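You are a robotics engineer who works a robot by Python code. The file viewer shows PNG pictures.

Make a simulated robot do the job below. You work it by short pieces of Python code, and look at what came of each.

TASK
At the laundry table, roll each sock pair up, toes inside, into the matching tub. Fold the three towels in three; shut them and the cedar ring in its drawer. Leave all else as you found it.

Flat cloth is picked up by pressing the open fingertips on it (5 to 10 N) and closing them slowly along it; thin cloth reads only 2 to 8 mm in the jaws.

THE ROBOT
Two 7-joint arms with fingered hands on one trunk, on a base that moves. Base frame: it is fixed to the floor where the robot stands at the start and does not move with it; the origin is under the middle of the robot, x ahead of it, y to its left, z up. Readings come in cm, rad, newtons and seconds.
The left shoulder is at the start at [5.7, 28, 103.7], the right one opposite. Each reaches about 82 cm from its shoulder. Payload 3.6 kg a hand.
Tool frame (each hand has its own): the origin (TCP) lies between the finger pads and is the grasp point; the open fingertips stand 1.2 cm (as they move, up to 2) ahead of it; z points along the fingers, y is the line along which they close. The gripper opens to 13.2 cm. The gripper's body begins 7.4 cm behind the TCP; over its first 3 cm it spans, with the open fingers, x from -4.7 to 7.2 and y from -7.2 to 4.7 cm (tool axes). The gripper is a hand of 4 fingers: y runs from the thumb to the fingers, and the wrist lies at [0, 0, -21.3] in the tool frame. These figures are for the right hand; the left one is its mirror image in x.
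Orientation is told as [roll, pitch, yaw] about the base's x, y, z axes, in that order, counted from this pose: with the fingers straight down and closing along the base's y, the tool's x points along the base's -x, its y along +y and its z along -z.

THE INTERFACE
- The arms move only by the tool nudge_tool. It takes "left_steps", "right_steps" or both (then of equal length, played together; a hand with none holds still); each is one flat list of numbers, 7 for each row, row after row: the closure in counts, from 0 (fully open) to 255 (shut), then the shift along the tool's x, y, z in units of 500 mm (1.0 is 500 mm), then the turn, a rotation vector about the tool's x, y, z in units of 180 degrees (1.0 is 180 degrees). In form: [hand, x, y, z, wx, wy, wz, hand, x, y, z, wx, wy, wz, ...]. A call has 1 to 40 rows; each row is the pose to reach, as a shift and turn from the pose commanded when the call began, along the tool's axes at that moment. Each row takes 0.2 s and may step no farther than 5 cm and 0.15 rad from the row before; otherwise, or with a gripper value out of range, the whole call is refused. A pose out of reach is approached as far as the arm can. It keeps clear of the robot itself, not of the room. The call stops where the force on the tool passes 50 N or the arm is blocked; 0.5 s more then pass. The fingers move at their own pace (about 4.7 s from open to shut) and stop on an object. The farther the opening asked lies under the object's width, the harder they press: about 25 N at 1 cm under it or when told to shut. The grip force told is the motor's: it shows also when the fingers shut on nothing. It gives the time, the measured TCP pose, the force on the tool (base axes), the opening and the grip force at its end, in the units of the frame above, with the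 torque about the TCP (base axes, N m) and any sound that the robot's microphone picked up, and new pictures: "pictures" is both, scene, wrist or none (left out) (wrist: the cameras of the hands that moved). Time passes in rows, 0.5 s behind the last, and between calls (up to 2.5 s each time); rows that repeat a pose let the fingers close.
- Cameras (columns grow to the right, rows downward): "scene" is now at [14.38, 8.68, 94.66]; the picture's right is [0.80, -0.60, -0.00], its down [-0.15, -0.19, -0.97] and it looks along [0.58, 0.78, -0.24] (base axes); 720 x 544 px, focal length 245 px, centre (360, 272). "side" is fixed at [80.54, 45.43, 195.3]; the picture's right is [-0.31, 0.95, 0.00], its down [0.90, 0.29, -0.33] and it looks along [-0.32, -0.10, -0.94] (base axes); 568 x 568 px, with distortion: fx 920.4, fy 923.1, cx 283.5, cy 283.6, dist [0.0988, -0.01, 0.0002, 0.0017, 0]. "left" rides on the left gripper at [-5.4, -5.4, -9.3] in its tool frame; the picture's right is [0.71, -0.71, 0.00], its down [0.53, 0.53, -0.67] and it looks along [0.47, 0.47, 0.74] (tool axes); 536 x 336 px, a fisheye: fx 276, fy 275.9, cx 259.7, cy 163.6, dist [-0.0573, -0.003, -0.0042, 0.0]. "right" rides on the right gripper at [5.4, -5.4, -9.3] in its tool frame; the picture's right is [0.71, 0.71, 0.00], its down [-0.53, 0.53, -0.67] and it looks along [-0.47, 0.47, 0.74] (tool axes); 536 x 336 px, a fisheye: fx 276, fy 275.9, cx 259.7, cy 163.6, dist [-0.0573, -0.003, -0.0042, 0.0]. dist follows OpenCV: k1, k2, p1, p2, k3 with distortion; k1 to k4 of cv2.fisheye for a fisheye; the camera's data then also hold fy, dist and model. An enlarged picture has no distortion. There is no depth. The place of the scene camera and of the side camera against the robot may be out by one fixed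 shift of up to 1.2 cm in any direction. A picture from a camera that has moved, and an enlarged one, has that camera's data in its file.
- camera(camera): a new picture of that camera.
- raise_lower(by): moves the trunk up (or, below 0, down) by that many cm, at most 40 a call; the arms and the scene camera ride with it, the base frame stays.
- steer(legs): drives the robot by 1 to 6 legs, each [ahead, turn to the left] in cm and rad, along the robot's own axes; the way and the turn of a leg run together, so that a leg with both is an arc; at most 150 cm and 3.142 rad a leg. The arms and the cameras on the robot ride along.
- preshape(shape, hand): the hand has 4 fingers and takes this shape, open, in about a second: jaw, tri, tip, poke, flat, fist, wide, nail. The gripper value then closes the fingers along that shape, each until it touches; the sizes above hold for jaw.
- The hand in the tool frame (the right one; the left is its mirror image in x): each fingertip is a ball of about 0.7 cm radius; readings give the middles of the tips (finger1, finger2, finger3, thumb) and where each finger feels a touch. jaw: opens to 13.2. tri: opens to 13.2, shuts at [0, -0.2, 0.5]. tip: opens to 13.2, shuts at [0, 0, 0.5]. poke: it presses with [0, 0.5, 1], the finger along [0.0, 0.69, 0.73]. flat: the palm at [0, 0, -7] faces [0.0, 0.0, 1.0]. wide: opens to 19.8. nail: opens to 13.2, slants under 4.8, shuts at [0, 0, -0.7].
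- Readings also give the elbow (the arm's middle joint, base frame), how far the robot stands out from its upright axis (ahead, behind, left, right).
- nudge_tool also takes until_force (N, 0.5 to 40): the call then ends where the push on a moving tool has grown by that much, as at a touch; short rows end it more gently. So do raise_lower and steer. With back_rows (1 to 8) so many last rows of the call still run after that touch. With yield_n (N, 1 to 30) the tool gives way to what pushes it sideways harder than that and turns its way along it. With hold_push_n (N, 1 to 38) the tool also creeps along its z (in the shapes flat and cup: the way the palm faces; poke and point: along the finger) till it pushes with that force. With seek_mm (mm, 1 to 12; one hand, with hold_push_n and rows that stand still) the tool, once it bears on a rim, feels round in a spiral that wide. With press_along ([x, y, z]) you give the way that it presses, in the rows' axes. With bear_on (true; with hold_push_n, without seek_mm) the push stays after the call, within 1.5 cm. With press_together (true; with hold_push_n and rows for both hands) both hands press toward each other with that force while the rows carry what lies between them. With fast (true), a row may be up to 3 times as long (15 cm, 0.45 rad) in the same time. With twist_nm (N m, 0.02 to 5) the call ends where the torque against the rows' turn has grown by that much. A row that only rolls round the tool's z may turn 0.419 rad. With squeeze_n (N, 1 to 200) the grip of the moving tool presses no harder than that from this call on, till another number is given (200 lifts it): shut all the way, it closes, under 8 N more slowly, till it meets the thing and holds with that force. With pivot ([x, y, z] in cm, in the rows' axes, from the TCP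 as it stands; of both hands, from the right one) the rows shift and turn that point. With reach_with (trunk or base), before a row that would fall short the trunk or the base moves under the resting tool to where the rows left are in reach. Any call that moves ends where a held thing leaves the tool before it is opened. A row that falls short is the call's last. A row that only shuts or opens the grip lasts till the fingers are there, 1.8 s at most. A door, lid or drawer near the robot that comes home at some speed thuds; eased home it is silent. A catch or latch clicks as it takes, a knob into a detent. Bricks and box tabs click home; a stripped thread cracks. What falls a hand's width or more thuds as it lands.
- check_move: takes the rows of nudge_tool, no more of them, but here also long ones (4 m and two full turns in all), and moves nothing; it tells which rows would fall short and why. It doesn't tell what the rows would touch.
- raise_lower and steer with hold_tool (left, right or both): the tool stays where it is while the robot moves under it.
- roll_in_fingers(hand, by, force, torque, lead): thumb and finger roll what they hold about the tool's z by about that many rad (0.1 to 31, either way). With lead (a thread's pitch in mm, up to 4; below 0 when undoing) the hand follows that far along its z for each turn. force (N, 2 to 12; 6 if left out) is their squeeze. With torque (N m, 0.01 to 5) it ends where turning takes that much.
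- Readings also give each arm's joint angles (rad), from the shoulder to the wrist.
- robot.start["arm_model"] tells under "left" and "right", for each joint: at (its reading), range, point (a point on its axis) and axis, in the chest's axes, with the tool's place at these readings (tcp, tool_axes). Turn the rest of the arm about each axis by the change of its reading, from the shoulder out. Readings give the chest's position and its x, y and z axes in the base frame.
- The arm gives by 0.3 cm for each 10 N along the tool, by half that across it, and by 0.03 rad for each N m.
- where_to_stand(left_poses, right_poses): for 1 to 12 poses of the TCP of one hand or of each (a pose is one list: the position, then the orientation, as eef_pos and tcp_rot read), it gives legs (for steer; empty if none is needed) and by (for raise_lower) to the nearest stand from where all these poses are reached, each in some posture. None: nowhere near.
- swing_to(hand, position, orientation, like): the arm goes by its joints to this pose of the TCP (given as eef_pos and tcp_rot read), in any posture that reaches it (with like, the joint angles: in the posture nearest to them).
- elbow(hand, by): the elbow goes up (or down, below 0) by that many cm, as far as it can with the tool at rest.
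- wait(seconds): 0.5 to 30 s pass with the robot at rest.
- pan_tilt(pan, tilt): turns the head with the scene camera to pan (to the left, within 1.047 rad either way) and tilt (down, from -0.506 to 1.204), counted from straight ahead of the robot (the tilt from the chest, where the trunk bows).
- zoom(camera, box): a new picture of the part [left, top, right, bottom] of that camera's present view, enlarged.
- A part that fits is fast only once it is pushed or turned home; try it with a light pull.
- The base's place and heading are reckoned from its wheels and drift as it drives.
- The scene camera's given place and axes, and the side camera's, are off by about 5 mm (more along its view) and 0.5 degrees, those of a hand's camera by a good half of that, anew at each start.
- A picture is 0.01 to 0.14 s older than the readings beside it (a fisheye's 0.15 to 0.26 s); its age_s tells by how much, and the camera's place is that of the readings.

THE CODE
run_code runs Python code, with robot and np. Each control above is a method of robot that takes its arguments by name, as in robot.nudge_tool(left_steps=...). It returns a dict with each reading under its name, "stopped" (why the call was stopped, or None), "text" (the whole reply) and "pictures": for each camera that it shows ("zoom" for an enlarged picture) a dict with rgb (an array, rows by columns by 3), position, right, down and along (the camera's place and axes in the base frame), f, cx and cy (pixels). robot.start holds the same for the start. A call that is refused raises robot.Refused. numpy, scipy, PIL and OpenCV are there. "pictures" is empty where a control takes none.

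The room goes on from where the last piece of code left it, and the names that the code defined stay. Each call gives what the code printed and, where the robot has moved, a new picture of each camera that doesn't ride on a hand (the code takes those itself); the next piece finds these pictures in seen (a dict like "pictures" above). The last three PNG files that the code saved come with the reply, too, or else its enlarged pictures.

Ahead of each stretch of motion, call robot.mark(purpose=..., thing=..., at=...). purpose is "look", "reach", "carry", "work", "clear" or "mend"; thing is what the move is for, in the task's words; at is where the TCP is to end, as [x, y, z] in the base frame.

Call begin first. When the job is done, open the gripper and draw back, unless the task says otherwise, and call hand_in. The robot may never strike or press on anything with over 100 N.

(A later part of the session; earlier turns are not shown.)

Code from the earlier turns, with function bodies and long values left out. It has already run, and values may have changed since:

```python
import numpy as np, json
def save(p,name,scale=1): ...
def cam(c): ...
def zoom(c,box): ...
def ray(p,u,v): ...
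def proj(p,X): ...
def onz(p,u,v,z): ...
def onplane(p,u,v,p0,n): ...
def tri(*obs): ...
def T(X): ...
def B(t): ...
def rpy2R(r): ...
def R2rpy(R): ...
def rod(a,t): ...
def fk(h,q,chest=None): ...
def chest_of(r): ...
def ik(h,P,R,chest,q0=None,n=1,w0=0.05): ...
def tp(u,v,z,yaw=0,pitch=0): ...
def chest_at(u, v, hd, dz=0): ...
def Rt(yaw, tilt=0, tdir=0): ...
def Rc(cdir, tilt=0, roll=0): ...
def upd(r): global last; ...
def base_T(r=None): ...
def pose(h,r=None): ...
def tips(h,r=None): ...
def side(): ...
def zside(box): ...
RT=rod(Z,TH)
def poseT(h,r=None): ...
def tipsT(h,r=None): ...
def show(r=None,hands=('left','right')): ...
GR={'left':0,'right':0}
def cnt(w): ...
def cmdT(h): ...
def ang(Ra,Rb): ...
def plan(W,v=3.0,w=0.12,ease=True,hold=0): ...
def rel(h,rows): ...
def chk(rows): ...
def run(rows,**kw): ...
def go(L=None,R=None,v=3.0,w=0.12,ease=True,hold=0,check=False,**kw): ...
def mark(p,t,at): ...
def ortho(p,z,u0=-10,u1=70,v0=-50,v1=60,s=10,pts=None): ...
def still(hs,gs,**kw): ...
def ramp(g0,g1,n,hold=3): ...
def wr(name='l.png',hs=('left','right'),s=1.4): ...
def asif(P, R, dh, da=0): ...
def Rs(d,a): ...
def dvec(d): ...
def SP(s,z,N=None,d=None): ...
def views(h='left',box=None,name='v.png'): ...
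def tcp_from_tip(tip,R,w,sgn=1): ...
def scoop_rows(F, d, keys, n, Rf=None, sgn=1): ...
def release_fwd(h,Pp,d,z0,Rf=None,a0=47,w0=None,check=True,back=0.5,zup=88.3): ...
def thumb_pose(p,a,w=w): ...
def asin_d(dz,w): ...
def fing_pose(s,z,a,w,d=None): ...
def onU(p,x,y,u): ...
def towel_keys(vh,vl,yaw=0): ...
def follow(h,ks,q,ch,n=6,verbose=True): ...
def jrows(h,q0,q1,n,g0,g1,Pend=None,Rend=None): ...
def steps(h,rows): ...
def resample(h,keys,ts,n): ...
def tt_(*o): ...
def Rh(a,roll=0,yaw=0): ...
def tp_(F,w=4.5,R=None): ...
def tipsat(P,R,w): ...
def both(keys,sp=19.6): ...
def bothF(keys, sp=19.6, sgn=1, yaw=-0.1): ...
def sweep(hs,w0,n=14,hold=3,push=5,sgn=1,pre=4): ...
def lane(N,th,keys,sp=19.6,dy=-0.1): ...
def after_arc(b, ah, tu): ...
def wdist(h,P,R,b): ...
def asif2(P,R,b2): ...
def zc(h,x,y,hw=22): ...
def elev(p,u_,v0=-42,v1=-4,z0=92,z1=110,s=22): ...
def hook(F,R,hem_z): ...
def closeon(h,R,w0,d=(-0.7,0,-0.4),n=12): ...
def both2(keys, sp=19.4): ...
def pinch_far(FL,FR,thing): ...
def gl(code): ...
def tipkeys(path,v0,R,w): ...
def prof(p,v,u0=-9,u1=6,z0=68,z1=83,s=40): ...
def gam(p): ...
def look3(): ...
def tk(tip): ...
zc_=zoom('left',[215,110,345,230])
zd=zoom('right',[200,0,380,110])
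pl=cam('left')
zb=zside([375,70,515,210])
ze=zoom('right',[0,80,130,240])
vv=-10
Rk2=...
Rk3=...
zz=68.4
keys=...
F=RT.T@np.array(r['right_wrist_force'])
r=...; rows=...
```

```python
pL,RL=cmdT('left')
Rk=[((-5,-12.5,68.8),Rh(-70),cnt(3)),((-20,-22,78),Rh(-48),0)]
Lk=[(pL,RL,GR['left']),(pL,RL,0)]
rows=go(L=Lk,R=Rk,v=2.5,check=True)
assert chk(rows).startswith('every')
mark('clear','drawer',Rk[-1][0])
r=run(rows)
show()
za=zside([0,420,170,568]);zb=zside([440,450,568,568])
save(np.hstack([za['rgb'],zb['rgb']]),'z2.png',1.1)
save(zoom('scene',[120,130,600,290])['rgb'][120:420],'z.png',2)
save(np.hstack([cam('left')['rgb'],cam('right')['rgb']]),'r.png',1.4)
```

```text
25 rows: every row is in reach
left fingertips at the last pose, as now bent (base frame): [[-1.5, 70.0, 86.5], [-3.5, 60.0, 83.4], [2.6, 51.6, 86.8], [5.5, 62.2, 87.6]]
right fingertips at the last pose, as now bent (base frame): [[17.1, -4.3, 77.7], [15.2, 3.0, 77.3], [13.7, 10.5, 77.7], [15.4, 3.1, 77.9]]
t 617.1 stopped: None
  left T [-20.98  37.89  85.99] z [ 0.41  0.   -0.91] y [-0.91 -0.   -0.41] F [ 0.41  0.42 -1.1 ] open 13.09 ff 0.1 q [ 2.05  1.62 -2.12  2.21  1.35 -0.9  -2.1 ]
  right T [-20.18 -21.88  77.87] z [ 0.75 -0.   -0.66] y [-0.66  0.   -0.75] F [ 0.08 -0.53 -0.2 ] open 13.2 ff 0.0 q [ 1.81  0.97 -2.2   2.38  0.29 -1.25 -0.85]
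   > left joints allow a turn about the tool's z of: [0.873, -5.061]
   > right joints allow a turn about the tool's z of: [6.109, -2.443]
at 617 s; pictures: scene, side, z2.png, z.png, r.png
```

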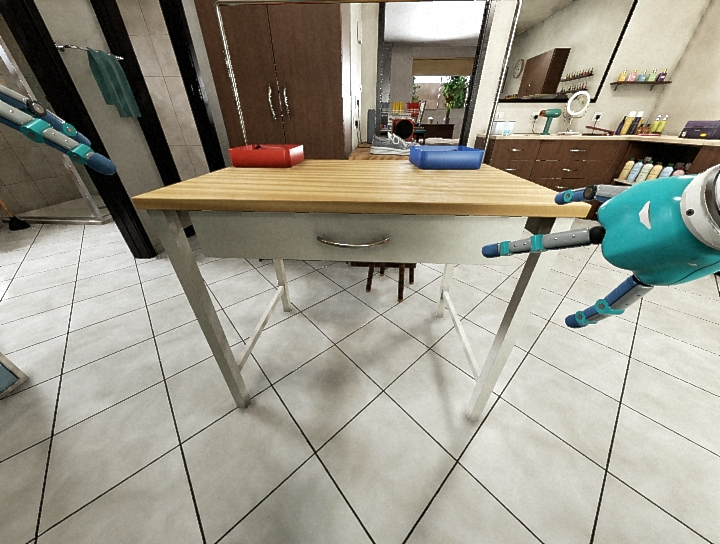

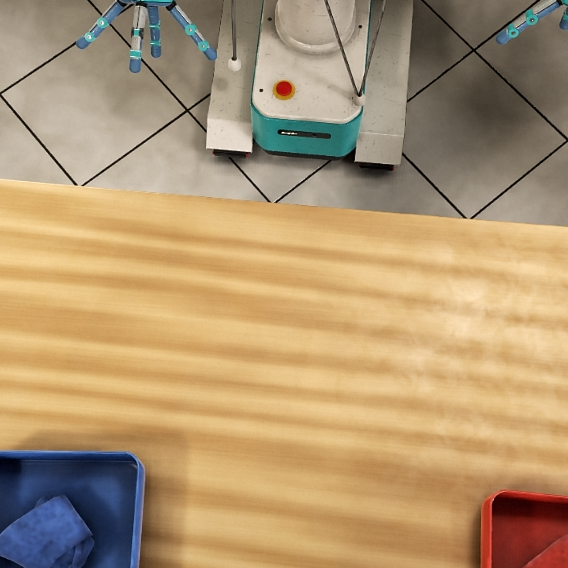

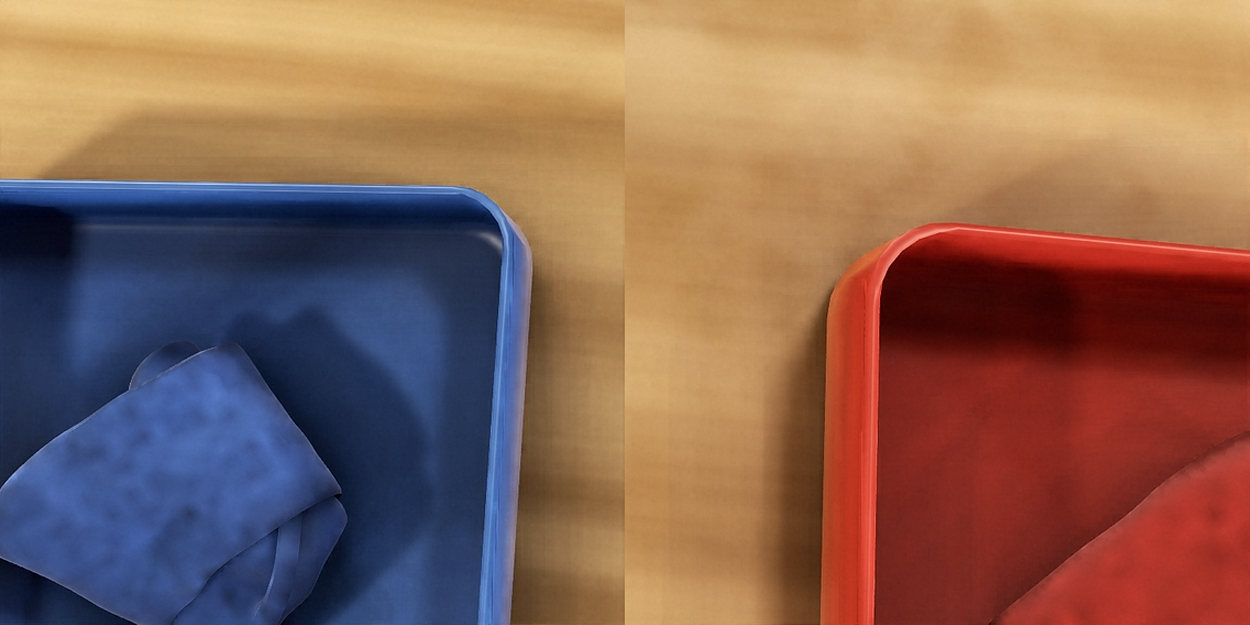

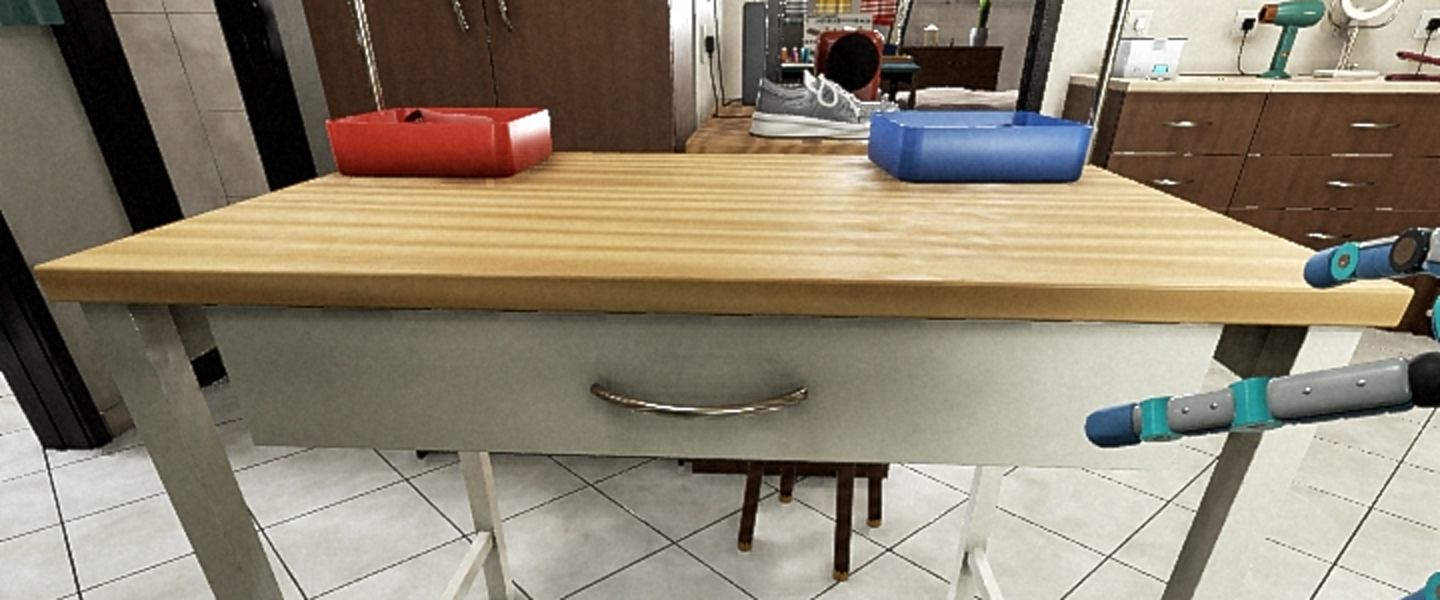

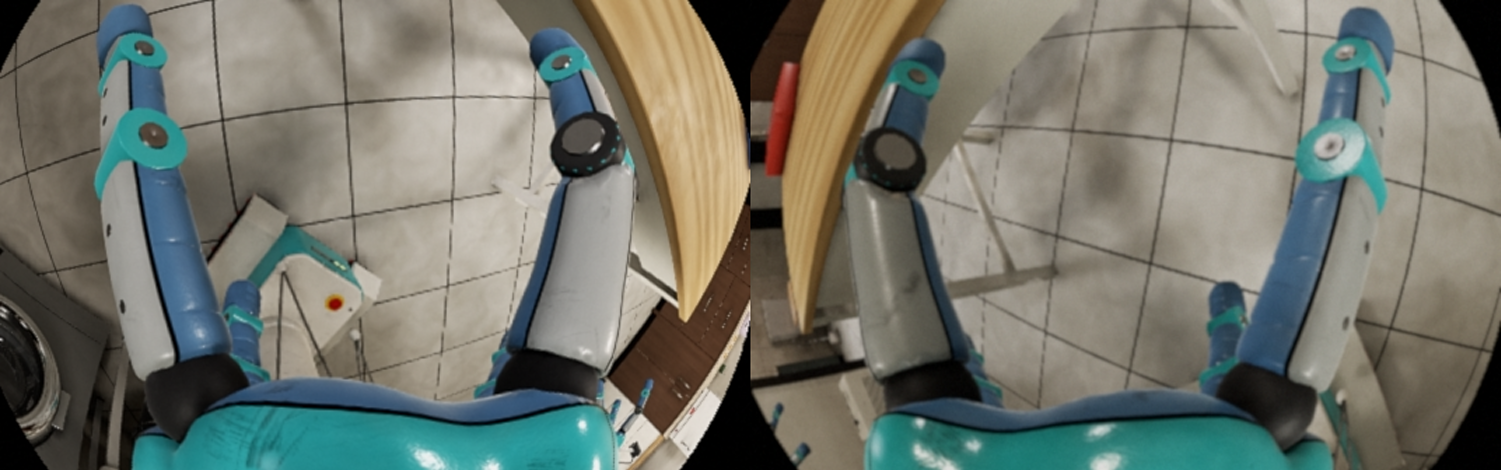

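Request:
hand_in()

```text
Handed in.
```

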